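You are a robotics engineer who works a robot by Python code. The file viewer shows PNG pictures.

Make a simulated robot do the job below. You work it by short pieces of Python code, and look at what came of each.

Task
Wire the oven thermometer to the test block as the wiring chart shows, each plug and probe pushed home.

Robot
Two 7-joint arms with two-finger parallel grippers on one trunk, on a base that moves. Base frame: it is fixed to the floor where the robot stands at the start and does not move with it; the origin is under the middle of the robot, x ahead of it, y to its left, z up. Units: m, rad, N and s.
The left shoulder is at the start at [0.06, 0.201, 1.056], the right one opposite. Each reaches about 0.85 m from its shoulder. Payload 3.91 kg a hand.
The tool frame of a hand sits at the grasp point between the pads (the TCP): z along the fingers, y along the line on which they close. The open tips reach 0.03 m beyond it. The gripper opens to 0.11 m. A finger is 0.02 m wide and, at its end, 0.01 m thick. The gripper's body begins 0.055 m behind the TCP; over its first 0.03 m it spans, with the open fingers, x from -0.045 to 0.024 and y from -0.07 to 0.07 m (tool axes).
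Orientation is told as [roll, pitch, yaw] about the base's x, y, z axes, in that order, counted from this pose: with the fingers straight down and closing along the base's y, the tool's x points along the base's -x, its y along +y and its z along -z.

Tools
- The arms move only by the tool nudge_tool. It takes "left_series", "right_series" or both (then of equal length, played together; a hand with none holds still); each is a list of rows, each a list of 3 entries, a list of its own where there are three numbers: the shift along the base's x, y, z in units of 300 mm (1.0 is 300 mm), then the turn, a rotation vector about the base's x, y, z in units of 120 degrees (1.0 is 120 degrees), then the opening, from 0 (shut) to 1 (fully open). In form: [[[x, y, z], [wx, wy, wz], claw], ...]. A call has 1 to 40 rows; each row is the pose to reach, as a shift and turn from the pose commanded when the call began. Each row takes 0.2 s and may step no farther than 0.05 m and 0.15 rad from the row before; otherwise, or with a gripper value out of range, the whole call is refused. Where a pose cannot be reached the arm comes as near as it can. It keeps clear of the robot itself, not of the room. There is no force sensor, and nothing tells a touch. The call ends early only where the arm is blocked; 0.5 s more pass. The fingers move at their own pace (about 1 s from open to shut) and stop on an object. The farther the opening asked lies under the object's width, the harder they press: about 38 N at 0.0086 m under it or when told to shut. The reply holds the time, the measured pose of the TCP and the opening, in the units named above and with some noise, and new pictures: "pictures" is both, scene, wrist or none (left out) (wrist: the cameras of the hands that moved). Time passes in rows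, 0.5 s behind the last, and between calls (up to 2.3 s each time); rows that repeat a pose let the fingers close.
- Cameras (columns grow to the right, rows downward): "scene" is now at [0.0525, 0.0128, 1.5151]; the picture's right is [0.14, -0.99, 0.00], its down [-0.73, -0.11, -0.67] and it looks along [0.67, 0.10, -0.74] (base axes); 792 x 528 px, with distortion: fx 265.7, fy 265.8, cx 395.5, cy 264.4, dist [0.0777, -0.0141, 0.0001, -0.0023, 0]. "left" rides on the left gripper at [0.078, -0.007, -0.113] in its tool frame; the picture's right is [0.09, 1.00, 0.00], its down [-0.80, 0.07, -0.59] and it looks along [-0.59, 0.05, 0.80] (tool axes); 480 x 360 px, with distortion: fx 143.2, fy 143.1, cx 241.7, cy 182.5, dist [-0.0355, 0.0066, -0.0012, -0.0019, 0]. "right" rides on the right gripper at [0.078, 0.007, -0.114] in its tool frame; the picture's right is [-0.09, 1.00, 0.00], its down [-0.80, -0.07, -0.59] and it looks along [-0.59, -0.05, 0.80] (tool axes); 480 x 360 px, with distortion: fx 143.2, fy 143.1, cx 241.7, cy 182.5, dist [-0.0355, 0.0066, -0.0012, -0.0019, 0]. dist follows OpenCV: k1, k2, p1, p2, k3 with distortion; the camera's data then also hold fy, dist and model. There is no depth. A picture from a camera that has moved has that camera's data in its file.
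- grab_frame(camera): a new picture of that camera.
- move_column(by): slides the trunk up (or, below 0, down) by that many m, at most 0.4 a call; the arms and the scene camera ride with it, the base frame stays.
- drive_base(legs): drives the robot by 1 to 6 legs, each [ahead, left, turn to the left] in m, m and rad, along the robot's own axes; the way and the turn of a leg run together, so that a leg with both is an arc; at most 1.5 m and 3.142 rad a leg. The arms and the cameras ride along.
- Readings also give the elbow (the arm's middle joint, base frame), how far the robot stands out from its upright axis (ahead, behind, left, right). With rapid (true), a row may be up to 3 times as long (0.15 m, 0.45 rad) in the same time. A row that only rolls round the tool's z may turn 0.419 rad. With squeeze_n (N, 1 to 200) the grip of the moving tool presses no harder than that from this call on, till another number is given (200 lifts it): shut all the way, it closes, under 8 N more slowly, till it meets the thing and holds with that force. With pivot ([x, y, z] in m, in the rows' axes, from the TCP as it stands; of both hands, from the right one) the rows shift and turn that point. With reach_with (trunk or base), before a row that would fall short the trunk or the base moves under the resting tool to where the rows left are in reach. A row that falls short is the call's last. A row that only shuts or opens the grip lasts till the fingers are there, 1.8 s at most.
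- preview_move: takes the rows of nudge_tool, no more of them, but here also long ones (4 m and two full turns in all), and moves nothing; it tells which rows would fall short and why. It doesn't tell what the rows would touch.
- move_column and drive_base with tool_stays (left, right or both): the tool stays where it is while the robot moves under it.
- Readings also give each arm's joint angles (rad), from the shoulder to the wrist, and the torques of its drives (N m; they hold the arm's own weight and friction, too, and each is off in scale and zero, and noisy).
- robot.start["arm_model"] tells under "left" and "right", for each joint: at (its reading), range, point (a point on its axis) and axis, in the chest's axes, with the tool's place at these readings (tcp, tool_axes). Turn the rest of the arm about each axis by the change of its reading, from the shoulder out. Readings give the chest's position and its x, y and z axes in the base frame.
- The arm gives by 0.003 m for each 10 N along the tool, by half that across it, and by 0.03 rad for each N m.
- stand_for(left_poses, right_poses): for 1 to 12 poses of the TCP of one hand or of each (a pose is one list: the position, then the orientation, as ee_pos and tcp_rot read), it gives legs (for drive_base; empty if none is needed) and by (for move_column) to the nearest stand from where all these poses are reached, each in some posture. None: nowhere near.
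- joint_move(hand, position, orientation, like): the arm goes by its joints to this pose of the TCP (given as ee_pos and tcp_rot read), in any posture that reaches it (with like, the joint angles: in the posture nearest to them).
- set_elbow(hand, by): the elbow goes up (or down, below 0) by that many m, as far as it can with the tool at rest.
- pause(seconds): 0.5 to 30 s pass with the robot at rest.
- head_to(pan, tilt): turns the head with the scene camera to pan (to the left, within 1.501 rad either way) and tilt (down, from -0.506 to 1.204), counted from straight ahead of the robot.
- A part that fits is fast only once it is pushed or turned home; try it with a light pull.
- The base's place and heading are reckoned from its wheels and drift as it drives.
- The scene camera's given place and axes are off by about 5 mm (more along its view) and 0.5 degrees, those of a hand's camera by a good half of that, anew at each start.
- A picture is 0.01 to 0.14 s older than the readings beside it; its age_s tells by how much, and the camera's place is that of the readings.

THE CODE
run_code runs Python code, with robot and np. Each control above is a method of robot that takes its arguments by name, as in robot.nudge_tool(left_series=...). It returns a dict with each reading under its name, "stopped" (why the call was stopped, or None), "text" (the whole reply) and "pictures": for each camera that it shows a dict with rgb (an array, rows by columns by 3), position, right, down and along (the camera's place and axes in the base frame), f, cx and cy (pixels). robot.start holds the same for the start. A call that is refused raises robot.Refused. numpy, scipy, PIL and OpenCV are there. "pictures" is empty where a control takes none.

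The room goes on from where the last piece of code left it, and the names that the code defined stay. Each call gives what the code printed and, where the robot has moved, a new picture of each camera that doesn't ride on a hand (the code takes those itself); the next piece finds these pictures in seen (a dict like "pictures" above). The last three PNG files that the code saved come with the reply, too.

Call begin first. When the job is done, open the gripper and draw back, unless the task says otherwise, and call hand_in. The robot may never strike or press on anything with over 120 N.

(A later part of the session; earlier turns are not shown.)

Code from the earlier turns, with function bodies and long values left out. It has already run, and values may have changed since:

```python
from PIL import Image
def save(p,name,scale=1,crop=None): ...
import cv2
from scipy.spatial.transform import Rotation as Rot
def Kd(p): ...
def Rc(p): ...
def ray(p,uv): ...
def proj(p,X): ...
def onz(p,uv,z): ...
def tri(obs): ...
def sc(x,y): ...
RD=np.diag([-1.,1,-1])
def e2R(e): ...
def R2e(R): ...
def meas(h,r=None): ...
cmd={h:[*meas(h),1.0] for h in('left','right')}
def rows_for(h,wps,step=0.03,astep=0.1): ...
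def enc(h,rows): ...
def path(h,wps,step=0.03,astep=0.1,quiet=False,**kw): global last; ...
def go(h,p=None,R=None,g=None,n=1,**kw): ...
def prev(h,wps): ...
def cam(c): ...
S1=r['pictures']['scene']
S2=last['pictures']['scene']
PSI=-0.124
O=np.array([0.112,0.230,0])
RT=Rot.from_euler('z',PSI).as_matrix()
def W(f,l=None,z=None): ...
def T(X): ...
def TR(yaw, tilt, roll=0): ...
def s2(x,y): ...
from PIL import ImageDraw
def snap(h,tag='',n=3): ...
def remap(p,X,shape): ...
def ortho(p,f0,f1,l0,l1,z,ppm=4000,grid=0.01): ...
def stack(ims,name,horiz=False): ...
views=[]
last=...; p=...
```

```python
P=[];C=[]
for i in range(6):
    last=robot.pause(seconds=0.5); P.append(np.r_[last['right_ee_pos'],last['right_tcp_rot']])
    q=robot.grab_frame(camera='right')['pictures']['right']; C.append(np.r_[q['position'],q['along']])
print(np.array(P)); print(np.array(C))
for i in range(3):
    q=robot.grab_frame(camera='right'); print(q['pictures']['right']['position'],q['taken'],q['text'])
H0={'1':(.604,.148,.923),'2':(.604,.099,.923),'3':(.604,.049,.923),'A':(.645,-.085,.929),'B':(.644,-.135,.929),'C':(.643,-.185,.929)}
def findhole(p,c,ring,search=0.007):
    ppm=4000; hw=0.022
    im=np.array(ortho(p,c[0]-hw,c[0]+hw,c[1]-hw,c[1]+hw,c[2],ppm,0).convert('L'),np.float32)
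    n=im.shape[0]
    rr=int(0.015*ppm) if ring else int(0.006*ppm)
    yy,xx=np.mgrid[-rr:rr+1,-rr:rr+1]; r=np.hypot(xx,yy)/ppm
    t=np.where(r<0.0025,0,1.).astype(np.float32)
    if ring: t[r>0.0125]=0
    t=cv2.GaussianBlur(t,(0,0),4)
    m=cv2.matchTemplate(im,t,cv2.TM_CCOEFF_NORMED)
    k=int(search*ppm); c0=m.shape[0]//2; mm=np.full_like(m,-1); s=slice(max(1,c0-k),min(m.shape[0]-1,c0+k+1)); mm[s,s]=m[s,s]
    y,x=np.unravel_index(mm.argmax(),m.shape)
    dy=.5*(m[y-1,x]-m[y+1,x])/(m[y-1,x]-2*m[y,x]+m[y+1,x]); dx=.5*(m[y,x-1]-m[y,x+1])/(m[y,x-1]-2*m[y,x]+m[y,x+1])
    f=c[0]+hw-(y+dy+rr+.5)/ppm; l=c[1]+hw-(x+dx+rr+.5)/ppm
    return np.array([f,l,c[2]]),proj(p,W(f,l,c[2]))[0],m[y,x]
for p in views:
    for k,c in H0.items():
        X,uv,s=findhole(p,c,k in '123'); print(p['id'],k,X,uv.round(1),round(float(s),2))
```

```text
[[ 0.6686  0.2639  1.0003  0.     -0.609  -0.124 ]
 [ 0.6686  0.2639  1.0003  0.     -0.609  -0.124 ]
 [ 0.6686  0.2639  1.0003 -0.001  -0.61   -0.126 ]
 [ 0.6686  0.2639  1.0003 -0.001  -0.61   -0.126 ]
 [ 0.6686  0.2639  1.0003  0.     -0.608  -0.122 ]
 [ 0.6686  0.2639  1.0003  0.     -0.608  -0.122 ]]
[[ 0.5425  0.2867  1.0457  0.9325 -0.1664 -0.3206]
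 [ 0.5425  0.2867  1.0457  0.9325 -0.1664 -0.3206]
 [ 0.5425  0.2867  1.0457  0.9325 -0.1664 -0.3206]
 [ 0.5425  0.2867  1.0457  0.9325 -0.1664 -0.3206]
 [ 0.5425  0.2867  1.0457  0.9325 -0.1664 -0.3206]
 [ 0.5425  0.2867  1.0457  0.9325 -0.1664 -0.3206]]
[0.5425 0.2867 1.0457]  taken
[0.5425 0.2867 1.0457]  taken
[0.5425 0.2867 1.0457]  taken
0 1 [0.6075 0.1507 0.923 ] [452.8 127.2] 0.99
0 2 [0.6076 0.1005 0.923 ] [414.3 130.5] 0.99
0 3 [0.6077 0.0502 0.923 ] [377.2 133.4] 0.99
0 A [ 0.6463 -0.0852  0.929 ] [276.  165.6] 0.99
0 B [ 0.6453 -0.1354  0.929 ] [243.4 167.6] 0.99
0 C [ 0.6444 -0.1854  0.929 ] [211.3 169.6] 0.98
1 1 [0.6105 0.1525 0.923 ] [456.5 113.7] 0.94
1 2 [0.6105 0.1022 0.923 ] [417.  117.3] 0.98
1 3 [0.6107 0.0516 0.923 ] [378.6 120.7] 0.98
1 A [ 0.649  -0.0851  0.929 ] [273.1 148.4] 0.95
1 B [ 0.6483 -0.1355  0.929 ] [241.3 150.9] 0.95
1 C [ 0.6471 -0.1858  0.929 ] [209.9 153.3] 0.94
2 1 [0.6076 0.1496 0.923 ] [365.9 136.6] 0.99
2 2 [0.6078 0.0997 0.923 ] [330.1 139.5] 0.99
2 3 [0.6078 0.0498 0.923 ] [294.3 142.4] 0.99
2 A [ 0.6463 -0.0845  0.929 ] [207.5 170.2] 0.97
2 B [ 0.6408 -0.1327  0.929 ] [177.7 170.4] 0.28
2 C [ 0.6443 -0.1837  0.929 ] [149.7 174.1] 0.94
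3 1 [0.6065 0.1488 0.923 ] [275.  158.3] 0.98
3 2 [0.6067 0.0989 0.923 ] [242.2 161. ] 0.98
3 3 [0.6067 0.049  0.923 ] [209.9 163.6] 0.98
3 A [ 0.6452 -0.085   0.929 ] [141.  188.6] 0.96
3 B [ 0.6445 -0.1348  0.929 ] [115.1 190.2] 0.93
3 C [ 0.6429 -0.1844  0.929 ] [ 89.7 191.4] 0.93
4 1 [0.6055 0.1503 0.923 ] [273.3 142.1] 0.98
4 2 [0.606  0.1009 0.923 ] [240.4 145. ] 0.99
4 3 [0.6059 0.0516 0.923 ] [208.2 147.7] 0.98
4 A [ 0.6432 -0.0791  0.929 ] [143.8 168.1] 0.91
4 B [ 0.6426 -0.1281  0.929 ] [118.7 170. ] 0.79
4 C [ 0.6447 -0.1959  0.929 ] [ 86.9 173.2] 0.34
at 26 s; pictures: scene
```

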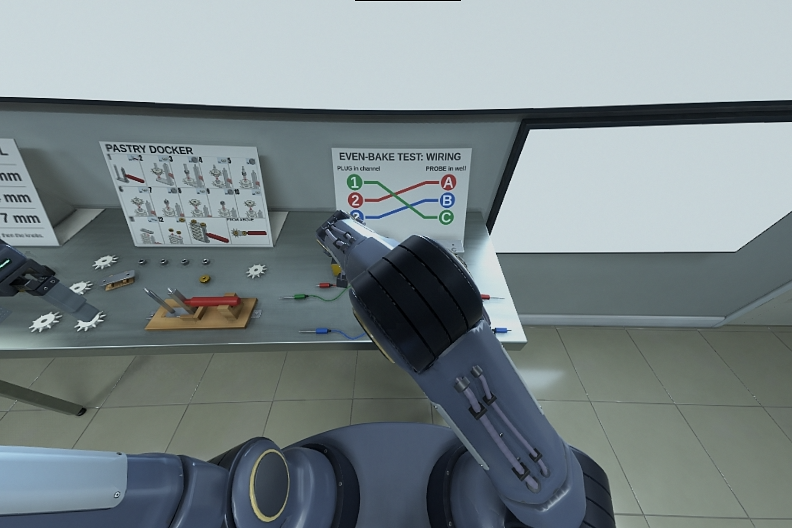

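```python
for pos,R in [((0.57,0.09,1.0),TR(-45,10)),((0.60,0.09,1.0),TR(-90,0)),((0.60,-0.10,1.0),TR(-90,0)),((0.60,-0.13,1.0),TR(-40,15)),((0.60,-0.10,1.0),TR(45,15)),((0.58,0.06,1.0),TR(60,15)),((0.55,-0.13,0.99),TR(0,45))]:
    go('right',W(pos),R,n=2); last=robot.pause(seconds=0.5); p=snap('right')
go('right',W(0.42,-0.35,1.1),TR(0,20))
path('left',[(W(0.45,0.3,1.12),TR(0,10),None)])
for pos,R in [((0.57,0.105,1.0),TR(0,10)),((0.55,0.105,0.99),TR(0,45)),((0.57,0.09,1.0),TR(-50,10)),((0.60,0.09,1.0),TR(45,10)),((0.60,0.07,1.0),TR(90,0)),((0.60,-0.10,1.0),TR(60,0)),((0.59,-0.13,1.0),TR(0,15)),((0.56,-0.13,0.99),TR(0,45)),((0.59,-0.1,1.0),TR(-50,20))]:
    go('left',W(pos),R,n=2); last=robot.pause(seconds=0.5); p=snap('left')
go('left',W(0.42,0.35,1.1),TR(0,20))
obs=[]
for p in views:
    for k,c in H0.items():
        X,uv,s=findhole(p,c,k in '123',0.009)
        if s>0.93 and 5<uv[0]<475 and 5<uv[1]<355: obs.append((p['id'],k,uv)); print(p['id'],p['hand'],k,X,round(float(s),2))
```

```text
right pos [0.6877 0.247  0.9989] err mm [-1.1 -1.8 -1.1] rot [  0.1 -10.2 -52.2] aerr [-0.1 -0.2 -0.1] w 0.1099
right pos [0.7164 0.2434 0.9993] err mm [-2.1 -1.7 -0.7] rot [  0.    0.2 -97.1] aerr [ 0.2 -0.  -0. ] w 0.1099
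right pos [0.6942 0.0533 0.9986] err mm [-0.8 -3.3 -1.4] rot [  0.1   0.2 -97. ] aerr [ 0.2 -0.1  0.1] w 0.1099
right pos [0.691  0.0248 0.9999] err mm [-0.3 -2.  -0.1] rot [ -0.1 -15.1 -47.1] aerr [-0.1  0.  -0. ] w 0.1099
right pos [0.6926 0.0541 0.9991] err mm [-2.4 -2.5 -0.9] rot [ -0.2 -14.8  37.8] aerr [-0.3  0.  -0.2] w 0.1099
right pos [0.6934 0.215  0.9999] err mm [-1.6 -2.8 -0.1] rot [  0.1 -14.8  52.8] aerr [-0.1  0.2 -0. ] w 0.1099
right pos [0.6408 0.0303 0.9903] err mm [-0.9 -2.7  0.3] rot [ -0.1 -44.9  -7.2] aerr [-0.1  0.1 -0.2] w 0.1099
right pos [ 0.4838 -0.1718  1.0982] err mm [-1.7 -2.5 -1.8] rot [  0.2 -20.2  -7.3] aerr [ 0.1 -0.2 -0.2] w 0.1099
left pos [0.595  0.4698 1.1225] err mm [-0.6 -2.2  2.5] rot [  0.3 -10.   -7.2] aerr [ 0.3 -0.  -0.1] w 0.11
left pos [0.6899 0.2625 1.0009] err mm [-0.7 -1.2  0.9] rot [  0.3 -10.   -7.2] aerr [ 0.3 -0.  -0.1] w 0.11
left pos [0.6703 0.2645 0.992 ] err mm [-0.5 -1.7  2. ] rot [ -0.  -44.8  -7.1] aerr [ 0.   0.2 -0. ] w 0.11
left pos [0.6866 0.2477 1.0007] err mm [-2.2 -1.1  0.7] rot [  0.1 -10.  -57. ] aerr [ 0.1 -0.   0.1] w 0.11
left pos [0.7188 0.2428 1.0015] err mm [ 0.3 -2.3  1.5] rot [  0.2 -10.3  37.8] aerr [ 0.4 -0.1 -0. ] w 0.11
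left pos [0.7159 0.2231 1.0031] err mm [-0.2 -2.2  3.1] rot [ 0.2 -0.2 82.9] aerr [0.2 0.1 0. ] w 0.11
left pos [0.6942 0.0539 1.0033] err mm [-0.8 -2.7  3.3] rot [ 0.3  0.1 52.8] aerr [ 0.1  0.3 -0.1] w 0.11
left pos [0.6818 0.027  1.0012] err mm [ 0.4 -1.   1.2] rot [  0.1 -14.9  -7. ] aerr [0.1 0.1 0.1] w 0.11
left pos [0.6523 0.0304 0.9911] err mm [ 0.7 -1.3  1.1] rot [ -0.1 -45.1  -7.1] aerr [-0.1 -0.1 -0.1] w 0.11
left pos [0.6833 0.0578 1.0017] err mm [-1.8  0.   1.7] rot [  0.1 -19.9 -57. ] aerr [ 0.1 -0.   0.2] w 0.11
left pos [0.5713 0.5238 1.1015] err mm [-0.8 -1.6  1.5] rot [  0.2 -19.8  -7.2] aerr [0.2 0.1 0. ] w 0.11
0 right 1 [0.6075 0.1507 0.923 ] 0.99
0 right 2 [0.6076 0.1005 0.923 ] 0.99
0 right 3 [0.6077 0.0502 0.923 ] 0.99
0 right A [ 0.6463 -0.0852  0.929 ] 0.99
0 right B [ 0.6453 -0.1354  0.929 ] 0.99
0 right C [ 0.6444 -0.1854  0.929 ] 0.98
1 right 1 [0.6105 0.1525 0.923 ] 0.94
1 right 2 [0.6105 0.1022 0.923 ] 0.98
1 right 3 [0.6107 0.0516 0.923 ] 0.98
1 right A [ 0.649  -0.0851  0.929 ] 0.95
1 right B [ 0.6483 -0.1355  0.929 ] 0.95
1 right C [ 0.6471 -0.1858  0.929 ] 0.94
2 right 1 [0.6076 0.1496 0.923 ] 0.99
2 right 2 [0.6078 0.0997 0.923 ] 0.99
2 right 3 [0.6078 0.0498 0.923 ] 0.99
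2 right A [ 0.6463 -0.0845  0.929 ] 0.97
2 right C [ 0.6443 -0.1837  0.929 ] 0.94
3 right 1 [0.6065 0.1488 0.923 ] 0.98
3 right 2 [0.6067 0.0989 0.923 ] 0.98
3 right 3 [0.6067 0.049  0.923 ] 0.98
3 right A [ 0.6452 -0.085   0.929 ] 0.96
3 right B [ 0.6445 -0.1348  0.929 ] 0.93
4 right 1 [0.6055 0.1503 0.923 ] 0.98
4 right 2 [0.606  0.1009 0.923 ] 0.99
4 right 3 [0.6059 0.0516 0.923 ] 0.98
5 right 1 [0.609  0.1503 0.923 ] 0.99
5 right 2 [0.609  0.0998 0.923 ] 0.99
5 right 3 [0.6089 0.0492 0.923 ] 0.98
6 right 1 [0.6083 0.1511 0.923 ] 0.99
6 right 2 [0.6083 0.1009 0.923 ] 0.98
6 right 3 [0.6084 0.0503 0.923 ] 0.99
code8:22: RuntimeWarning: invalid value encountered in scalar divide
  dy=.5*(m[y-1,x]-m[y+1,x])/(m[y-1,x]-2*m[y,x]+m[y+1,x]); dx=.5*(m[y,x-1]-m[y,x+1])/(m[y,x-1]-2*m[y,x]+m[y,x+1])
7 right A [ 0.6465 -0.0834  0.929 ] 0.99
7 right B [ 0.6453 -0.1329  0.929 ] 0.99
7 right C [ 0.6441 -0.1826  0.929 ] 0.97
8 right A [ 0.6471 -0.0845  0.929 ] 0.99
8 right B [ 0.646  -0.1343  0.929 ] 0.98
8 right C [ 0.6448 -0.184   0.929 ] 0.97
Traceback (most recent call last):
  File "code9", line 12, in <module>
    X,uv,s=findhole(p,c,k in '123',0.009)
           ~~~~~~~~^^^^^^^^^^^^^^^^^^^^^^
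  File "code8", line 22, in findhole
    dy=.5*(m[y-1,x]-m[y+1,x])/(m[y-1,x]-2*m[y,x]+m[y+1,x]); dx=.5*(m[y,x-1]-m[y,x+1])/(m[y,x-1]-2*m[y,x]+m[y,x+1])
                                                                            ~^^^^^^^
IndexError: index 55 is out of bounds for axis 1 with size 55
at 84 s; pictures: scene
```

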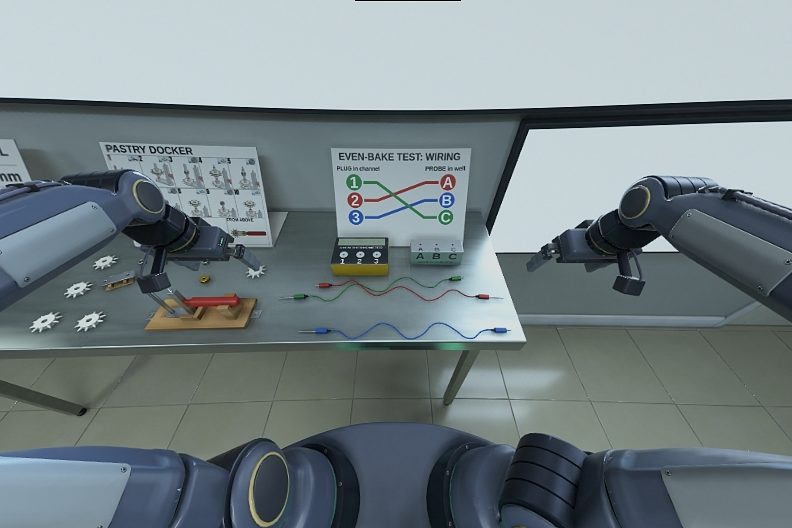

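```python
import warnings; warnings.simplefilter('ignore')
from scipy.optimize import least_squares
obs=[]
for p in views:
    for k,c in H0.items():
        try: X,uv,s=findhole(p,c,k in '123',0.009)
        except IndexError: continue
        if s>0.935 and 5<uv[0]<475 and 5<uv[1]<355: obs.append((p['id'],k,uv))
print(len(obs),[(i,''.join(k for j,k,_ in obs if j==i)) for i in range(len(views))])
keys=list(H0)
def corr(p,x):
    q=dict(p); R=Rc(p); q['position']=p['position']+R@x[:3]; R2=R@Rot.from_rotvec(x[3:6]).as_matrix()
    q['right'],q['down'],q['along']=R2.T; return q
def res(x):
    cs={p['id']:corr(p,x[0:6] if p['hand']=='right' else x[6:12]) for p in views if p['hand']!='scene'}
    Hs=x[12:].reshape(6,3)
    r=[proj(cs[i],W(Hs[keys.index(k)]))[0]-uv for i,k,uv in obs]
    return np.r_[np.concatenate(r),x[0:3]/0.003*.2,x[6:9]/.003*.2,x[3:6]/.005*.2,x[9:12]/.005*.2]
x0=np.r_[np.zeros(12),np.array(list(H0.values())).ravel()]
s=least_squares(res,x0,x_scale=1e-3,loss='soft_l1',f_scale=0.3)
print(s.x[:12].reshape(2,6)); print(s.x[12:].reshape(6,3)); r=res(s.x)[:-12].reshape(-1,2); print('rms',r.std())
for i in range(len(views)): print(i,views[i]['hand'],np.round([r[j] for j,o in enumerate(obs) if o[0]==i],2).tolist())
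# reported camera pose vs reported tcp
for p in views: print(p['hand'],np.round((p['position']-p['tcp'])@p['R']*1e3,1), np.round(Rc(p)[:,2]@p['R'],4))
```

```text
79 [(0, '123ABC'), (1, '123ABC'), (2, '123AC'), (3, '123A'), (4, '123'), (5, '123'), (6, '123'), (7, 'ABC'), (8, 'ABC'), (9, 'ABC'), (10, '123A'), (11, '23'), (12, '123ABC'), (13, '123'), (14, '123'), (15, '123A'), (16, '123'), (17, 'ABC'), (18, '123ABC'), (19, '23B'), (20, 'ABC')]
[[ 0.0012  0.002  -0.0009 -0.0027 -0.0035 -0.0023]
 [ 0.0002  0.004  -0.001  -0.0014  0.0033  0.0026]]
[[ 0.6092  0.1497  0.9254]
 [ 0.609   0.0997  0.9256]
 [ 0.6089  0.0496  0.9257]
 [ 0.6477 -0.085   0.9312]
 [ 0.6467 -0.1349  0.931 ]
 [ 0.6451 -0.1846  0.9317]]
rms 0.4323749110863337
0 right [[-0.17, 0.66], [0.03, 0.43], [0.01, 0.34], [0.01, 0.06], [0.16, -0.12], [0.34, -0.26]]
1 right [[0.18, -0.66], [-0.0, -0.64], [0.03, -0.75], [0.09, -0.73], [0.18, -1.01], [0.38, -0.82]]
2 right [[-0.09, 0.54], [-0.05, 0.36], [-0.21, 0.34], [-0.22, 0.0], [-0.32, -0.13]]
3 right [[0.39, 0.79], [0.41, 0.57], [0.43, 0.52], [0.68, 0.08]]
4 right [[-0.81, 1.25], [-0.76, 1.04], [-0.77, 1.11]]
5 right [[-0.23, -0.45], [-0.14, -0.56], [0.01, -0.58]]
6 right [[0.64, -0.31], [0.32, -0.21], [0.21, -0.34]]
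7 right [[0.85, 0.05], [0.8, 0.18], [0.51, 0.37]]
8 right [[-0.16, -0.15], [-0.2, -0.23], [-0.26, -0.13]]
9 right [[-0.11, -0.09], [-0.24, -0.12], [-0.15, 0.03]]
10 right [[-0.18, 0.15], [-0.14, 0.14], [-0.13, 0.29], [0.01, 0.1]]
11 right [[-0.1, 0.01], [-0.19, -0.09]]
12 left [[-0.22, -1.27], [-0.12, -1.3], [-0.13, -1.12], [-0.05, -0.91], [0.04, -0.83], [-0.01, -0.56]]
13 left [[0.07, 0.03], [0.02, 0.04], [-0.1, 0.05]]
14 left [[-0.35, -0.07], [-0.25, -0.12], [-0.12, -0.07]]
15 left [[0.04, -0.15], [0.24, -0.06], [0.15, -0.12], [-0.04, -0.05]]
16 left [[0.35, 0.25], [0.38, 0.25], [0.5, 0.41]]
17 left [[0.17, 0.44], [-0.04, 0.3], [-0.18, 0.11]]
18 left [[0.11, -0.12], [0.28, -0.11], [0.36, -0.02], [0.49, 0.11], [0.46, 0.2], [0.61, 0.35]]
19 left [[-0.59, -0.18], [-0.34, -0.11], [-0.14, 0.22]]
20 left [[-0.68, 0.82], [-0.31, 0.64], [-0.16, 0.65]]
right [  78.7    4.9 -113.9] [-0.5907 -0.0531  0.8051]
right [  76.3    5.4 -114.1] [-0.591  -0.0534  0.8049]
right [  77.3    5.1 -113.3] [-0.5913 -0.055   0.8046]
right [  79.4    5.  -113.5] [-0.5932 -0.0524  0.8033]
right [  79.     7.  -110.4] [-0.5925 -0.0498  0.804 ]
right [  76.1    5.5 -114.8] [-0.592  -0.0517  0.8043]
right [  76.8    7.3 -113.5] [-0.5926 -0.0519  0.8038]
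right [  76.6    6.3 -112.8] [-0.5918 -0.0534  0.8043]
right [  77.5    5.3 -113.1] [-0.5915 -0.0508  0.8047]
right [  78.6    5.1 -113. ] [-0.5924 -0.0524  0.804 ]
right [  79.2    6.4 -113.3] [-0.5916 -0.0538  0.8045]
right [  77.8    6.8 -111.7] [-0.5926 -0.0508  0.8039]
left [  75.9   -7.9 -115.9] [-0.5911  0.0527  0.8048]
left [  77.3   -8.3 -112.4] [-0.5926  0.0541  0.8037]
left [  75.7   -6.2 -114.8] [-0.5917  0.0533  0.8044]
left [  79.1   -7.1 -113.9] [-0.5901  0.0509  0.8057]
left [  79.6   -7.2 -112.8] [-0.5896  0.0544  0.8058]
left [  80.1   -7.1 -111.4] [-0.5915  0.052   0.8046]
left [  78.5   -8.1 -113.8] [-0.5923  0.0513  0.8041]
left [  78.9   -7.3 -114.2] [-0.5915  0.0533  0.8045]
left [  77.1   -6.8 -112.9] [-0.5927  0.0538  0.8037]
at 84 s; pictures: none, as the robot has not moved
```

```python
def mount(h):
    ps=[p for p in views[:21] if p['hand']==h]
    t=np.mean([(p['position']-p['tcp'])@p['R'] for p in ps],0)
    R=Rot.from_matrix([p['R'].T@Rc(p) for p in ps]).mean().as_matrix(); return t,R
MT={h:mount(h) for h in cmd}; print(MT)
OFF={h:np.mean([p['tcp']-p['cmd'][0] for p in views[:21] if p['hand']==h],0) for h in cmd}; print(OFF)
def poses(p):
    t,R=MT[p['hand']]
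    Rr=Rc(p)@R.T
    return [(p['position']-Rr@t,Rr),(p['tcp'],p['R']),(p['cmd'][0]+OFF[p['hand']],p['cmd'][1])]
for p in views:
    a=poses(p); print(p['id'],[np.round((x[0]-a[2][0])*1e3,1).tolist() for x in a[:2]],[np.round(Rot.from_matrix(x[1]@a[2][1].T).as_rotvec()*1e3,1).tolist() for x in a[:2]])
def mk(p,w,wr):
    a=poses(p); pos=sum(wi*x[0] for wi,x in zip(w,a))/sum(w); R=Rot.from_matrix([x[1] for x in a]).mean(weights=wr).as_matrix()
    t,Rm=MT[p['hand']]; q=dict(p); q['position']=pos+R@t; q['right'],q['down'],q['along']=(R@Rm).T; return q
def fit(w,wr):
    vs=[mk(p,w,wr) for p in views[:21]]
    def res(x):
        cs={p['id']:corr(p,x[0:6] if p['hand']=='right' else x[6:12]) for p in vs}
        Hs=x[12:].reshape(6,3)
        r=[proj(cs[i],W(Hs[keys.index(k)]))[0]-uv for i,k,uv in obs]
        return np.r_[np.concatenate(r),x[0:3]/0.003*.2,x[6:9]/.003*.2,x[3:6]/.005*.2,x[9:12]/.005*.2]
    s=least_squares(res,x0,x_scale=1e-3); return s.x,res(s.x)[:-12].std()
for w,wr in [((1,0,0),(1,0,0)),((0,1,0),(0,1,0)),((0,0,1),(0,0,1)),((1,1,0),(1,1,0)),((1,1,1),(1,1,1)),((1,1,3),(1,1,3))]:
    x,e=fit(w,wr); print(w,round(e,3),x[:12]*1e3); print(x[12:]*1e3)
```

```text
{'left': (array([ 0.078 , -0.0073, -0.1136]), array([[ 0.0881, -0.8015, -0.5915],
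       [ 0.9961,  0.0705,  0.0529],
       [-0.0007, -0.5938,  0.8046]])), 'right': (array([ 0.0778,  0.0058, -0.1131]), array([[-0.0882, -0.8011, -0.5919],
       [ 0.9961, -0.0709, -0.0524],
       [-0.    , -0.5942,  0.8043]]))}
{'left': array([-0.0005, -0.0013,  0.0016]), 'right': array([-0.0016, -0.0023, -0.0006])}
0 [[-1.6, -1.0, 0.4], [-0.3, -0.1, -0.1]] [[-1.5, -2.7, -1.9], [-0.6, -4.4, -2.0]]
1 [[-0.7, -0.1, 1.8], [-1.2, 0.6, 0.3]] [[5.2, 1.3, -1.8], [5.8, 0.1, -1.0]]
2 [[-0.4, -0.7, -1.3], [-0.5, 0.5, -1.5]] [[0.6, -0.3, -3.7], [2.7, -1.3, -2.0]]
3 [[-1.5, -0.9, -0.1], [0.1, -0.3, -0.3]] [[0.8, -2.2, -0.1], [-0.1, -0.5, 1.0]]
4 [[0.2, 1.5, -1.9], [-0.6, 0.0, 0.9]] [[1.7, 1.0, 2.2], [0.2, 1.9, -0.0]]
5 [[0.9, -0.6, 1.5], [0.3, 0.7, -0.4]] [[-1.9, -1.7, 1.0], [-2.6, -0.7, 1.2]]
6 [[1.0, -1.0, 0.6], [-0.4, 0.3, 0.2]] [[2.1, -0.7, 1.9], [3.0, -0.4, 1.8]]
7 [[1.0, -1.6, -1.0], [0.8, -0.5, -0.6]] [[3.0, -0.9, 2.0], [2.7, -2.4, 1.8]]
8 [[1.5, -0.2, 0.3], [1.5, 0.2, 0.3]] [[-2.7, 0.7, -1.0], [-2.9, -0.1, -3.4]]
9 [[-0.9, -1.2, -0.4], [-0.8, -0.2, -0.1]] [[-1.4, 0.4, -4.8], [-2.6, 0.2, -3.9]]
10 [[-1.2, -1.8, 0.4], [-0.0, -0.9, 0.6]] [[-1.3, 1.9, -0.6], [-0.3, 2.6, 0.3]]
11 [[2.1, 0.8, -0.1], [1.0, -0.3, 0.8]] [[-2.5, 2.0, -2.1], [-3.2, 2.8, -3.5]]
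12 [[1.2, -0.4, 1.8], [-0.3, 0.4, -0.9]] [[5.7, -1.7, -2.3], [4.7, -2.1, -1.1]]
13 [[1.0, -1.0, -0.2], [-0.2, -0.1, -0.1]] [[1.2, 1.8, 1.9], [1.1, 3.3, 0.7]]
14 [[0.6, -0.8, 0.7], [-1.6, 0.4, -0.9]] [[1.1, -1.6, 3.8], [2.6, -3.0, 1.4]]
15 [[-0.2, -1.6, 0.2], [0.8, -0.8, 0.2]] [[3.6, -0.7, -0.8], [6.6, -0.5, -0.5]]
16 [[-0.2, -2.5, 0.6], [0.4, -0.7, 1.5]] [[1.9, 0.6, -1.4], [4.0, -0.5, -2.8]]
17 [[-1.5, -2.1, -1.5], [-0.2, -0.6, 0.7]] [[2.0, 4.3, -1.1], [2.2, 4.6, -0.2]]
18 [[0.3, -0.7, -0.1], [0.9, 0.3, -0.3]] [[2.8, 0.6, -0.1], [2.1, 1.5, 2.5]]
19 [[0.3, 0.2, -0.5], [1.3, -0.0, -0.3]] [[-2.1, -2.5, -2.0], [-1.7, -2.4, -2.4]]
20 [[0.0, 0.5, -0.2], [-1.2, 1.1, 0.0]] [[1.1, -2.4, 3.1], [1.4, -0.2, 3.0]]
(1, 0, 0) 0.427 [ 1.3604  1.8749 -0.9803 -3.4156 -3.9317 -2.8646  0.311   4.2211 -0.7948  0.4565  2.7878  3.2155]
[ 609.2431  149.8136  925.152   609.075    99.7531  925.4734  609.0115   49.6227  925.6276  647.4762  -84.9534  931.4563  646.5675 -134.8649  931.1534
  645.0751 -184.5796  931.6915]
(0, 1, 0) 0.351 [ 1.2186  0.9064 -0.4745 -2.7203  1.9971 -1.5589  1.6788  2.7583 -1.3243 -6.1271  4.7493 -0.4588]
[ 607.9642  151.7885  924.8212  608.3134  101.711   924.8822  608.4712   51.5203  924.9066  647.7972  -82.8779  930.1977  646.8068 -132.7924  930.2638
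  645.8224 -182.7179  930.0106]
(0, 0, 1) 0.415 [ 1.8285  2.6153 -0.7042  6.5354 -2.1     0.9134  1.0027  2.7464 -0.5787 -2.9367  5.5779  2.8326]
[ 608.543   151.4007  924.5308  608.2089  101.4226  924.8628  608.2439   51.3058  924.8698  647.3481  -83.1836  930.1873  646.2009 -133.1449  930.3311
  644.897  -182.7342  930.7667]
(1, 1, 0) 0.256 [ 1.2765  1.3653 -0.7218 -3.168  -0.9096 -2.1913  0.9929  3.4367 -1.0657 -3.0702  3.7819  1.3669]
[ 608.5977  150.7984  924.9913  608.6902  100.7298  925.179   608.738    50.5692  925.2675  647.6351  -83.9079  930.8175  646.6846 -133.8275  930.7094
  645.4474 -183.6478  930.8493]
(1, 1, 1) 0.236 [ 1.4621  1.7822 -0.7021  0.1208 -1.3032 -1.1617  0.9938  3.2052 -0.8913 -2.9898  4.3969  1.8569]
[ 608.5776  150.9984  924.8287  608.5285  100.9607  925.064   608.5732   50.8156  925.1247  647.5406  -83.6636  930.5945  646.5232 -133.5977  930.5704
  645.2655 -183.3403  930.8063]
(1, 1, 3) 0.284 [ 1.6094  2.1157 -0.6962  2.7136 -1.6204 -0.3342  0.9962  3.0211 -0.7604 -2.9509  4.8772  2.2479]
[ 608.5629  151.1589  924.7052  608.4     101.1454  924.979   608.4414   51.0121  925.0179  647.4643  -83.4702  930.4253  646.3942 -133.4155  930.4685
  645.1188 -183.0964  930.7831]
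at 84 s; pictures: none, as the robot has not moved
```

```python
XC,_=fit((1,1,1),(1,1,1)); HOLE={k:XC[12:].reshape(6,3)[i] for i,k in enumerate(keys)}
CX={'right':XC[:6],'left':XC[6:12]}
CV=[corr(mk(p,(1,1,1),(1,1,1)),CX[p['hand']]) for p in views]
for h in cmd: cmd[h][0]=cmd[h][0]+OFF[h]
OFF={h:np.zeros(3) for h in cmd}
def look(h,tag=''):
    global last
    last=robot.pause(seconds=0.5)
    p=snap(h,tag,n=2); a=poses(p)
    q=corr(mk(p,(1,1,1),(1,1,1)),CX[h]); q['tp']=np.mean([x[0] for x in a],0); q['tR']=Rot.from_matrix([x[1] for x in a]).mean().as_matrix()
    CV.append(q); return q
stack([ortho(CV[i],0.42,0.66,-0.33,0.36,0.877,1800,0.02) for i in (0,3,12)],'o.png')
stack([ortho(CV[3],0.46,0.58,0.15,0.36,0.877,5000),ortho(CV[0],0.46,0.58,-0.33,-0.12,0.877,5000)],'o2.png')
```

```text
at 84 s; pictures: o.png, o2.png
```

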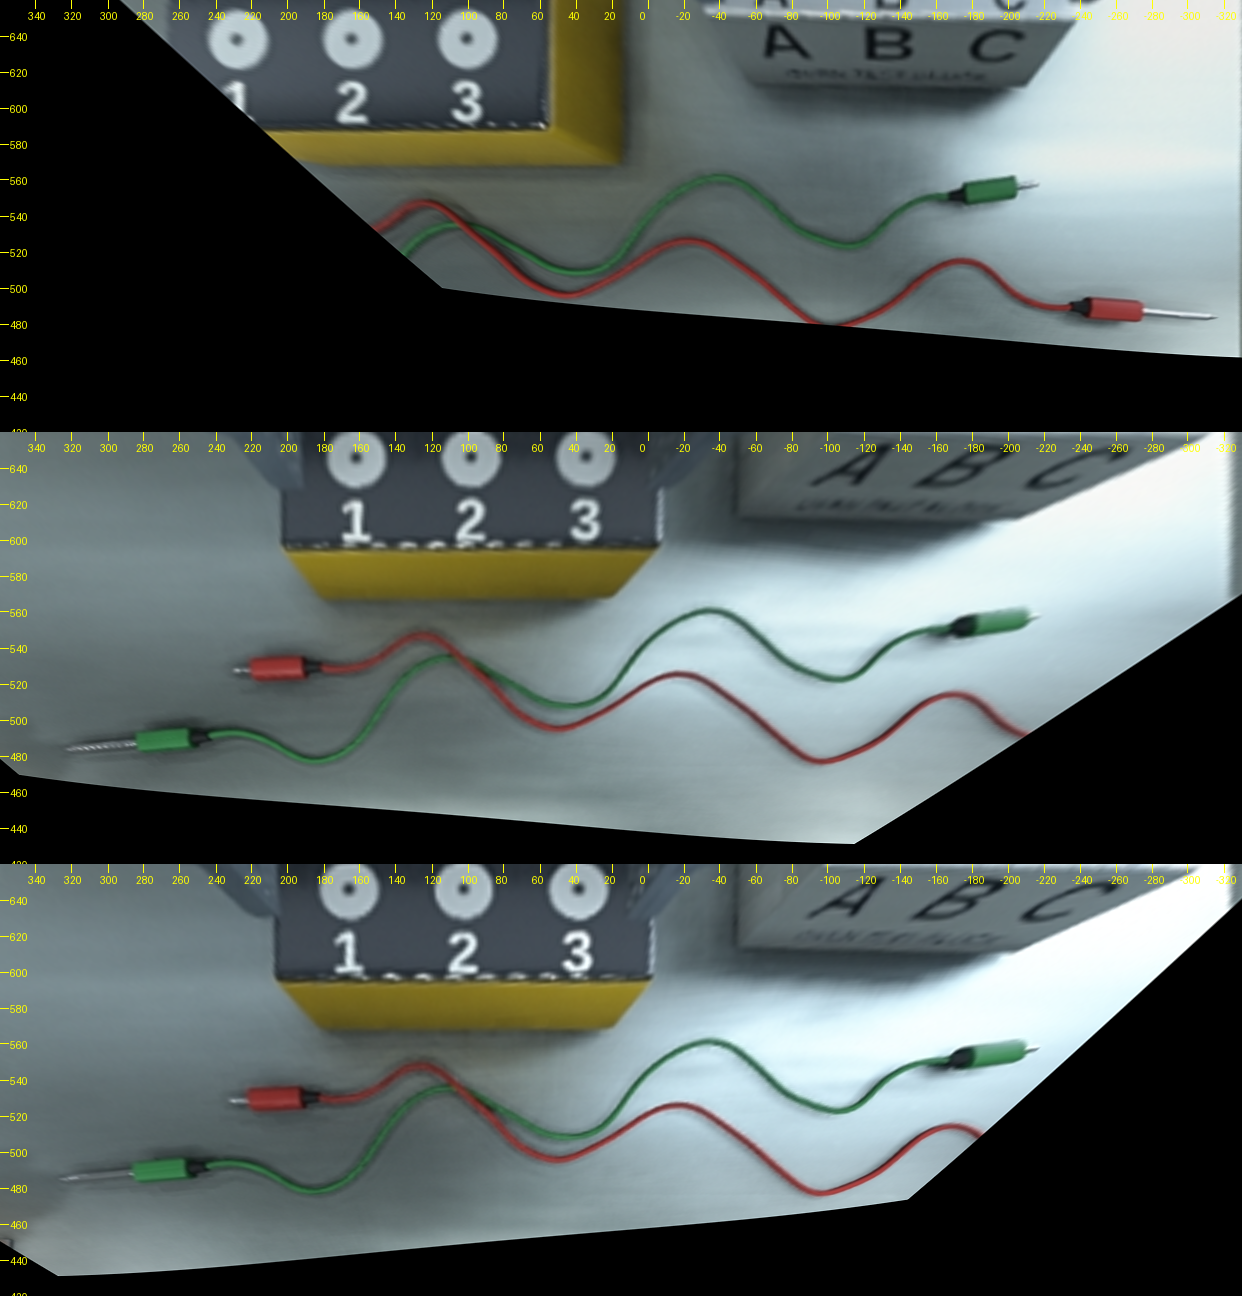

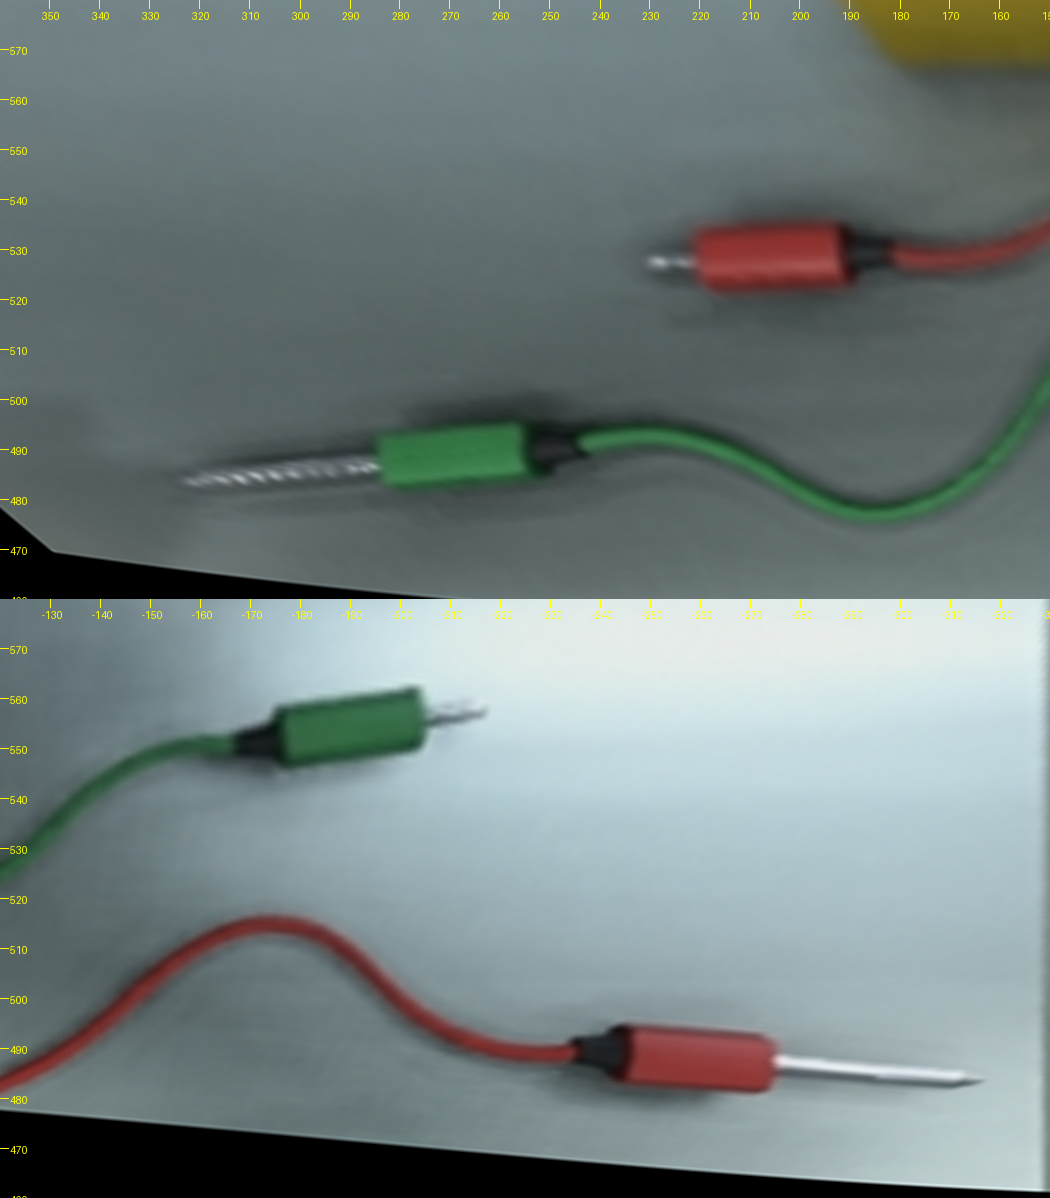

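```python
def colmask(rgb,c):
    a=rgb.astype(float); r,g,b=a[...,0],a[...,1],a[...,2]; s=a.sum(-1)+30
    return {'r':(r-(g+b)/2)/s,'g':(g-np.maximum(r,b)*.5-(r+b)/4)/s,'b':(b-(r+g)/2)/s}[c]
def handle(p,c,col,hw=0.028):
    ppm=4000; im=np.array(ortho(p,c[0]-hw,c[0]+hw,c[1]-hw,c[1]+hw,c[2],ppm,0))
    m=cv2.GaussianBlur(colmask(im,col),(0,0),2); bg=np.median(m); th=(np.percentile(m,97)+bg)/2
    b=cv2.morphologyEx((m>th).astype(np.uint8),cv2.MORPH_OPEN,cv2.getStructuringElement(cv2.MORPH_ELLIPSE,(29,29)))
    n,lab,st,ce=cv2.connectedComponentsWithStats(b)
    if n<2: return None
    i=1+st[1:,4].argmax(); yy,xx=np.nonzero(lab==i); P=np.c_[c[0]+hw-(yy+.5)/ppm,c[1]+hw-(xx+.5)/ppm]
    mu=P.mean(0); w,v=np.linalg.eigh(np.cov(P.T)); ang=np.degrees(np.arctan2(v[1,1],v[0,1]))%180
    return np.r_[mu,c[2]],ang,np.sqrt(12*w[::-1])
for nm,c,col in [('rplug',(.528,.205,.877),'r'),('gprobe',(.489,.269,.877),'g'),('gplug',(.554,-.19,.877),'g'),('rprobe',(.488,-.26,.877),'r')]:
    ob=[]
    for p in CV[:21]:
        h=handle(p,c,col)
        if h and .024<h[2][0]<.036 and .009<h[2][1]<.015:
            ob.append((p,proj(p,W(h[0]))[0])); print(nm,p['id'],h[0],round(h[1],1),h[2])
    X,e=tri(ob); print('==',nm,T(X),np.abs(e).max())
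def vview(p,X,half=0.04,n=640,up=(0,0,1),marks=()):
    X=np.array(X); a=X-p['position']; a/=np.linalg.norm(a); r=np.cross(a,up); r/=np.linalg.norm(r); d=np.cross(a,r)
    g=((np.arange(n)+.5)/n*2-1)*half; P=X+g[None,:,None]*r+g[:,None,None]*d
    im=Image.fromarray(remap(p,P,(n,n))); dr=ImageDraw.Draw(im); D=np.linalg.norm(X-p['position'])
    def px(M):
        v=np.array(M)-p['position']; v=v*D/(v@a); return ((v@r/half+1)/2*n,(v@d/half+1)/2*n)
    for m in marks:
        m=np.array(m)
        if m.ndim==1: x,y=px(m); dr.ellipse([x-2,y-2,x+2,y+2],outline=(255,255,0))
        else: dr.line([px(q) for q in m],fill=(255,255,0))
    im.info['back']=lambda x,y: proj(p,X+(x/n*2-1)*half*r+(y/n*2-1)*half*d)[0]
    return im
go('right',W(0.42,-0.04,1.05),TR(0,45),g=0.11)
path('left',[(W(0.46,0.25,1.08),TR(-90,60),0.0),(W(0.46,0.06,1.07),TR(-90,70),0.0)])
pl=look('left'); pr=look('right')
tp,tR=pr['tp'],pr['tR']
box=lambda y:[tp+tR@np.array(v) for v in[(.01,y,-.02),(.01,y,.03),(-.01,y,.03),(-.01,y,-.02)]]
stack([vview(pl,tp,0.06,marks=[tp,box(0.016)]),vview(pr,tp,0.06,marks=[tp,box(0.006),box(-0.006)])],'a.png',True)
save(pl['rgb'][::-1,::-1],'b.png',2)
```

```text
rplug 2 [0.5282 0.2084 0.877 ] 90.1 [0.0307 0.0127]
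rplug 3 [0.5286 0.2054 0.877 ] 91.3 [0.0295 0.0128]
rplug 4 [0.5283 0.2056 0.877 ] 88.4 [0.0294 0.0146]
rplug 6 [0.5291 0.2048 0.877 ] 94.0 [0.0279 0.0121]
rplug 9 [0.5281 0.2093 0.877 ] 91.2 [0.0333 0.0111]
rplug 12 [0.5296 0.2066 0.877 ] 91.5 [0.0298 0.0125]
rplug 14 [0.5297 0.2053 0.877 ] 88.6 [0.0278 0.0122]
rplug 15 [0.5288 0.207  0.877 ] 93.3 [0.0311 0.0118]
== rplug [0.5285 0.2052 0.8788] 2.2
gprobe 3 [0.4888 0.2686 0.877 ] 94.8 [0.0296 0.0118]
gprobe 10 [0.4884 0.2687 0.877 ] 96.0 [0.0322 0.0113]
gprobe 12 [0.4898 0.2703 0.877 ] 94.7 [0.0296 0.0116]
gprobe 15 [0.4888 0.2701 0.877 ] 97.3 [0.0318 0.0112]
== gprobe [0.489  0.2689 0.8776] 0.9
gplug 0 [ 0.5538 -0.1896  0.877 ] 97.4 [0.0281 0.011 ]
gplug 1 [ 0.5541 -0.1907  0.877 ] 100.6 [0.0286 0.0134]
gplug 2 [ 0.5535 -0.1911  0.877 ] 97.7 [0.0287 0.0097]
gplug 7 [ 0.5526 -0.19    0.877 ] 95.7 [0.0295 0.0111]
gplug 8 [ 0.5538 -0.1909  0.877 ] 97.0 [0.0291 0.01  ]
gplug 9 [ 0.5533 -0.1888  0.877 ] 98.2 [0.0282 0.0118]
gplug 17 [ 0.5545 -0.1884  0.877 ] 97.1 [0.0281 0.0121]
gplug 18 [ 0.5533 -0.1899  0.877 ] 98.5 [0.0285 0.0119]
gplug 20 [ 0.5526 -0.1905  0.877 ] 96.7 [0.029  0.0097]
== gplug [ 0.5531 -0.1892  0.8788] 1.5
rprobe 0 [ 0.4876 -0.2594  0.877 ] 86.1 [0.0291 0.0109]
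rprobe 5 [ 0.4858 -0.2652  0.877 ] 87.4 [0.0316 0.0101]
rprobe 8 [ 0.4876 -0.2609  0.877 ] 85.0 [0.0293 0.01  ]
rprobe 11 [ 0.4871 -0.2595  0.877 ] 89.2 [0.0289 0.012 ]
rprobe 14 [ 0.4867 -0.2621  0.877 ] 87.4 [0.0325 0.0125]
rprobe 20 [ 0.4862 -0.2598  0.877 ] 85.1 [0.0301 0.0101]
== rprobe [ 0.4869 -0.2583  0.8792] 1.9
right pos [0.5247 0.1382 1.0503] err mm [ 0.9 -0.2  0.3] rot [ -0.2 -44.8  -7. ] aerr [-0.1  0.2 -0. ] w 0.0115
left pos [0.5758 0.2342 1.0711] err mm [-0.1  1.6  1.1] rot [  0.6 -69.7 -97.6] aerr [ 0.2 -0.2  0.1] w 0.0
at 93 s; pictures: scene, a.png, b.png
```

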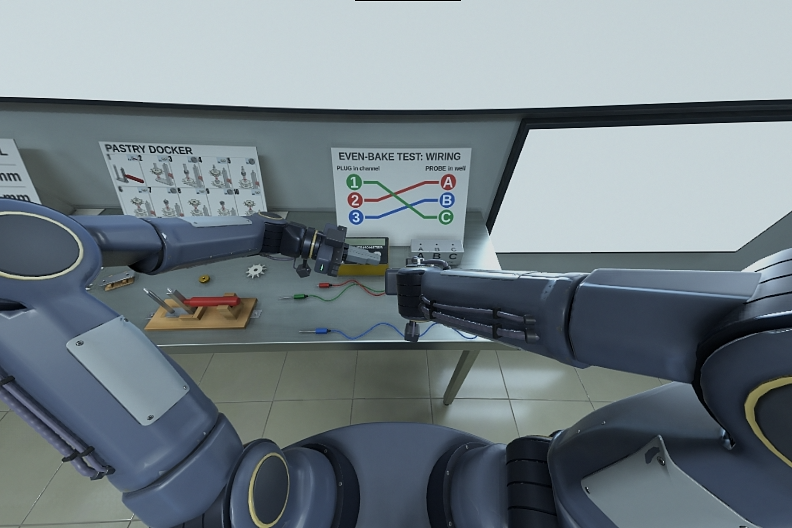

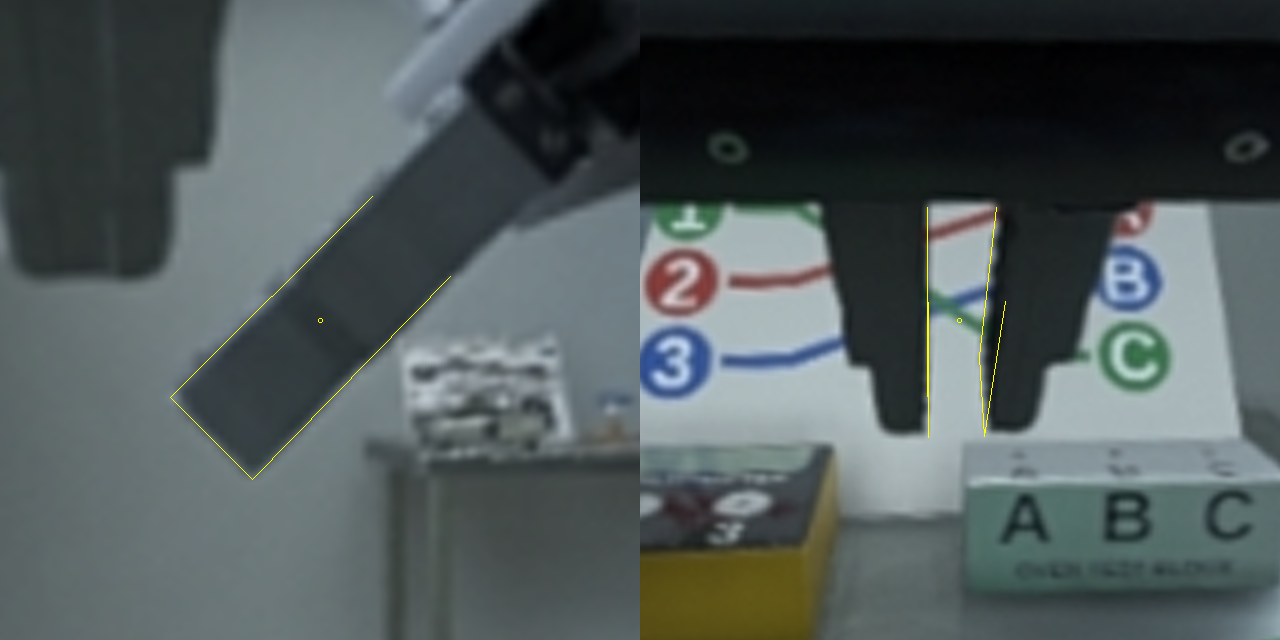

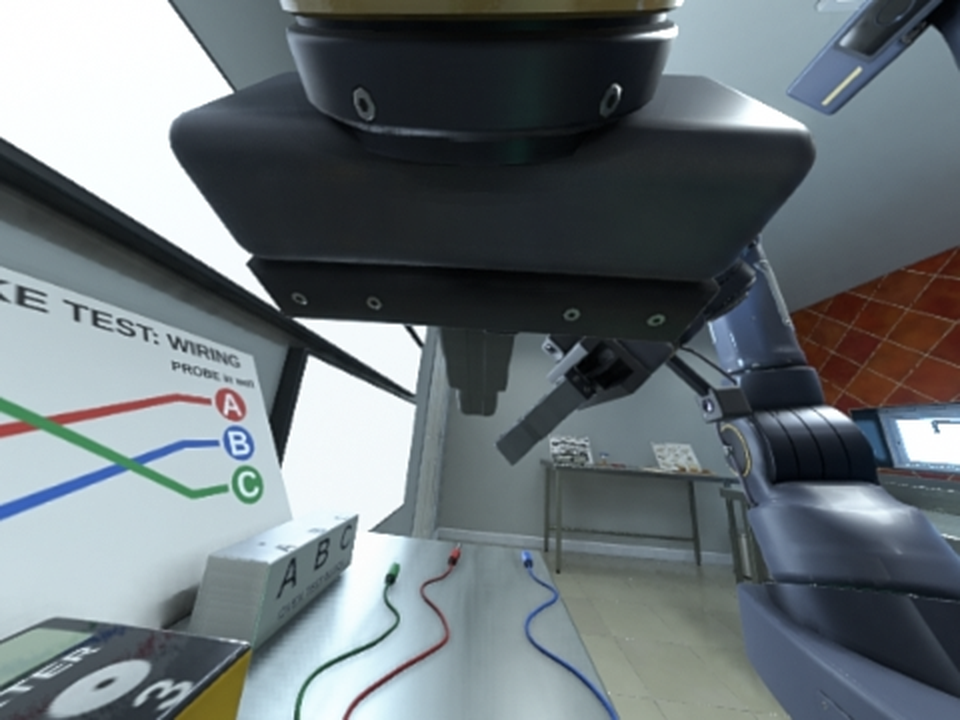

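```python
def vplane(p,f,l0,l1,z0,z1,ppm=4000):
    H=int((z1-z0)*ppm);Wd=int((l1-l0)*ppm)
    zz,ll=np.meshgrid(z1-(np.arange(H)+.5)/ppm,l1-(np.arange(Wd)+.5)/ppm,indexing='ij')
    X=np.stack([np.full_like(zz,f),ll,zz],-1)@RT.T+O
    return remap(p,X,(H,Wd)).astype(float)
for i in (1,2,3,4,5,10,11,12,13,14,15,18,19):
    im=vplane(CV[i],0.567,0.06,0.14,0.86,0.94)
    y=((im[...,0]+im[...,1])/2-im[...,2]).mean(1); y=cv2.GaussianBlur(y[:,None],(0,0),2)[:,0]; g=np.gradient(y)
    zt=0.94-(g[:120].argmax()+.5)/4000; zb=0.94-(200+g[200:].argmin()+.5)/4000
    c=T(CV[i]['position']); print(i,round(zt,4),round(zb,4),c)
def edgefit(ids):
    A=[];bt=[];bb=[];Ab=[]
    for i in ids:
        im=vplane(CV[i],0.567,0.06,0.14,0.86,0.94)
        y=((im[...,0]+im[...,1])/2-im[...,2]).mean(1); y=cv2.GaussianBlur(y[:,None],(0,0),2)[:,0]; g=np.gradient(y)
        zt=0.94-(g[:120].argmax()+.5)/4000; zb=0.94-(200+g[200:].argmin()+.5)/4000; c=T(CV[i]['position'])
        for z,k in((zt,0),(zb,1)):
            s=(z-c[2])/(0.567-c[0]); n=np.hypot(1,s); A.append(np.array([-s,k==0,k==1])/n); bt.append(z/n)
    return np.linalg.lstsq(np.array(A,float),np.array(bt),rcond=None)[:2]
print(edgefit((1,2,3,4,11,12,13,18,19)))
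```

```text
1 0.9251 0.8766 [ 0.4495 -0.1252  1.0503]
2 0.9261 0.8774 [ 0.4672 -0.0153  1.0801]
3 0.9269 0.8781 [0.4729 0.1092 1.0989]
4 0.9241 0.8756 [0.42   0.1101 1.0492]
5 0.9309 0.8816 [0.5066 0.1603 1.0993]
10 0.9314 0.8821 [ 0.5205 -0.0296  1.0909]
11 0.9244 0.8759 [ 0.4145 -0.1247  1.0168]
12 0.9289 0.8809 [0.4748 0.0973 1.103 ]
13 0.9236 0.8751 [0.4141 0.097  1.0201]
14 0.9299 0.8811 [0.5033 0.1571 1.1028]
15 0.9376 0.8874 [0.5371 0.016  1.1027]
18 0.9284 0.8806 [ 0.4866 -0.1378  1.0941]
19 0.9249 0.8761 [ 0.4242 -0.1372  1.0195]
(array([0.0027, 0.9224, 0.8729]), array([0.]))
at 93 s; pictures: none, as the robot has not moved
```

```python
ZT=0.8735; RH=0.006
path('left',[(W(0.46,0.25,1.08),None,None),(W(0.36,0.45,1.12),TR(-20,20),0.3)])
def gpose(c,theta,alpha,clr=0.0008,back=0.0):
    yaw=(theta-180+180)%360-180; R=TR(yaw,-alpha); a=np.radians(alpha)
    up=np.array([np.sin(a),0,-np.cos(a)]); d=np.array([np.cos(a),0,np.sin(a)])
    g=(np.array([-0.01,0,0.03]) if alpha>1 else np.array([0,0,0.03]))+(RH-clr)*up+back*d   # handle centre in tool frame
    return W(c[0],c[1],ZT+RH)-R@g,R,g,d
P,R,g,d=gpose((0.5285,0.2052),91,0,0.0012)
path('right',[(W(0.48,0.1,1.03),TR(-45,10),0.28),(P+[0,0,0.04],R,0.28)])
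p=look('right'); print(handle(p,(.5285,.2052,.8795),'r'))
save(p,'a.png',2); vview(p,W(.5285,.2052,.8795),0.05).save('b.png')
```

```text
left pos [0.5233 0.6323 1.1198] err mm [-1.6  0.3 -0.2] rot [  0.2 -20.  -27. ] aerr [ 0.2 -0.1  0.2] w 0.033
right pos [0.6617 0.3673 0.9437] err mm [-0.1 -1.  -1. ] rot [  0.   -0.1 -96.4] aerr [-0.1  0.  -0.3] w 0.0309
(array([0.5284, 0.204 , 0.8795]), np.float64(91.37501266327543), array([0.0285, 0.0116]))
at 103 s; pictures: scene, a.png, b.png
```

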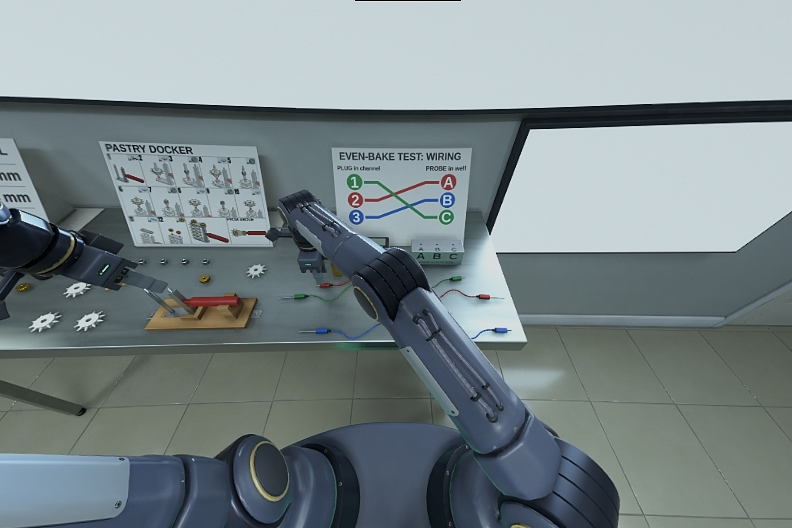

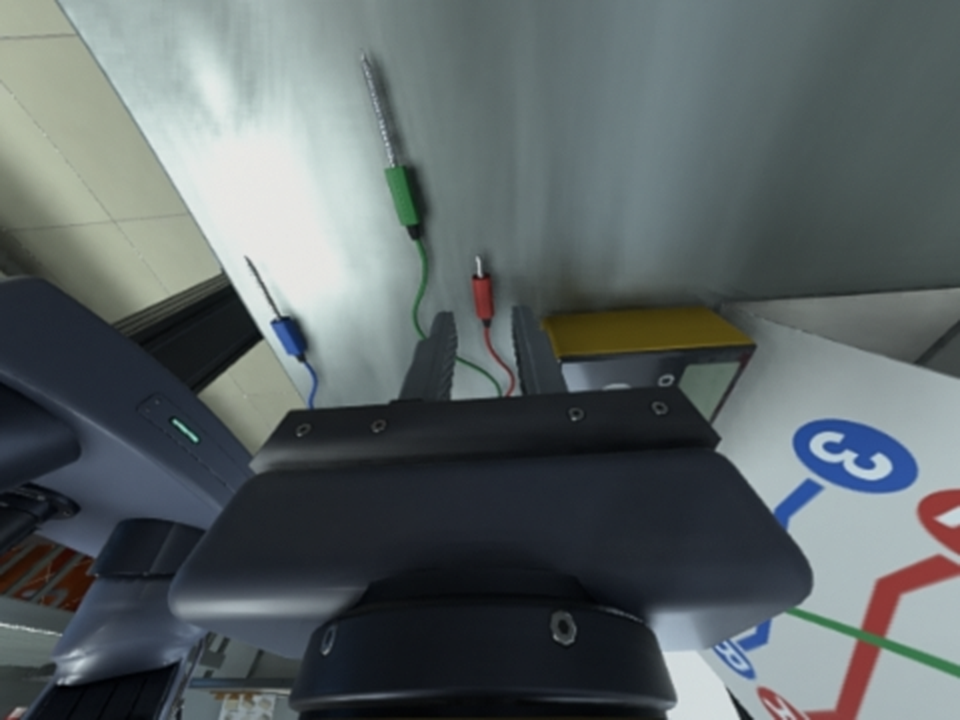

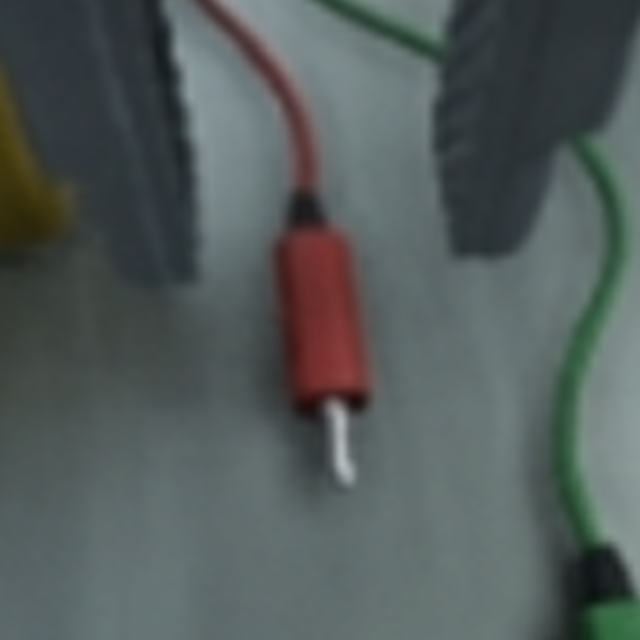

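```python
def tq(h): return np.array(last[h+'_joint torques'])
P,R,g,d=gpose((0.5285,0.2046),91,0,0.0012)
go('right',P+[0,0,0.008],R,step=0.012); print(tq('right'))
go('right',P,R,n=2); print(tq('right'))
go('right',g=0.0,n=2,squeeze_n=20); print(tq('right'))
p=look('right'); a=vview(p,W(.5285,.2046,.8795),0.04)
go('right',P+[0,0,0.04],step=0.015)
p=look('right'); b=vview(p,W(.5285,.2046,.9195),0.04); stack([a,b],'a.png',True)
```

```text
right pos [0.6612 0.3678 0.912 ] err mm [-0.5  0.1 -0.7] rot [ -0.1  -0.2 -96.2] aerr [-0.2  0.1 -0.1] w 0.0309
[ -5.73 -18.11  -0.03  -4.75   0.     0.08   0.  ]
right pos [0.663  0.3664 0.9028] err mm [ 1.3 -1.3 -1.9] rot [  0.   -0.2 -96.2] aerr [-0.2  0.  -0.1] w 0.0309
[ -5.48 -17.67  -0.05  -4.81   0.01   0.06  -0.02]
right pos [0.6614 0.3673 0.9032] err mm [-0.3 -0.4 -1.5] rot [  0.3  -0.1 -96.3] aerr [-0.1 -0.3 -0.2] w 0.0116
[ -5.52 -17.4   -0.45  -5.25  -0.1    0.18   0.05]
right pos [0.662  0.3666 0.9438] err mm [ 0.3 -1.1 -0.9] rot [  0.2  -0.2 -96.3] aerr [-0.2 -0.1 -0.2] w 0.0116
at 110 s; pictures: scene, a.png
```

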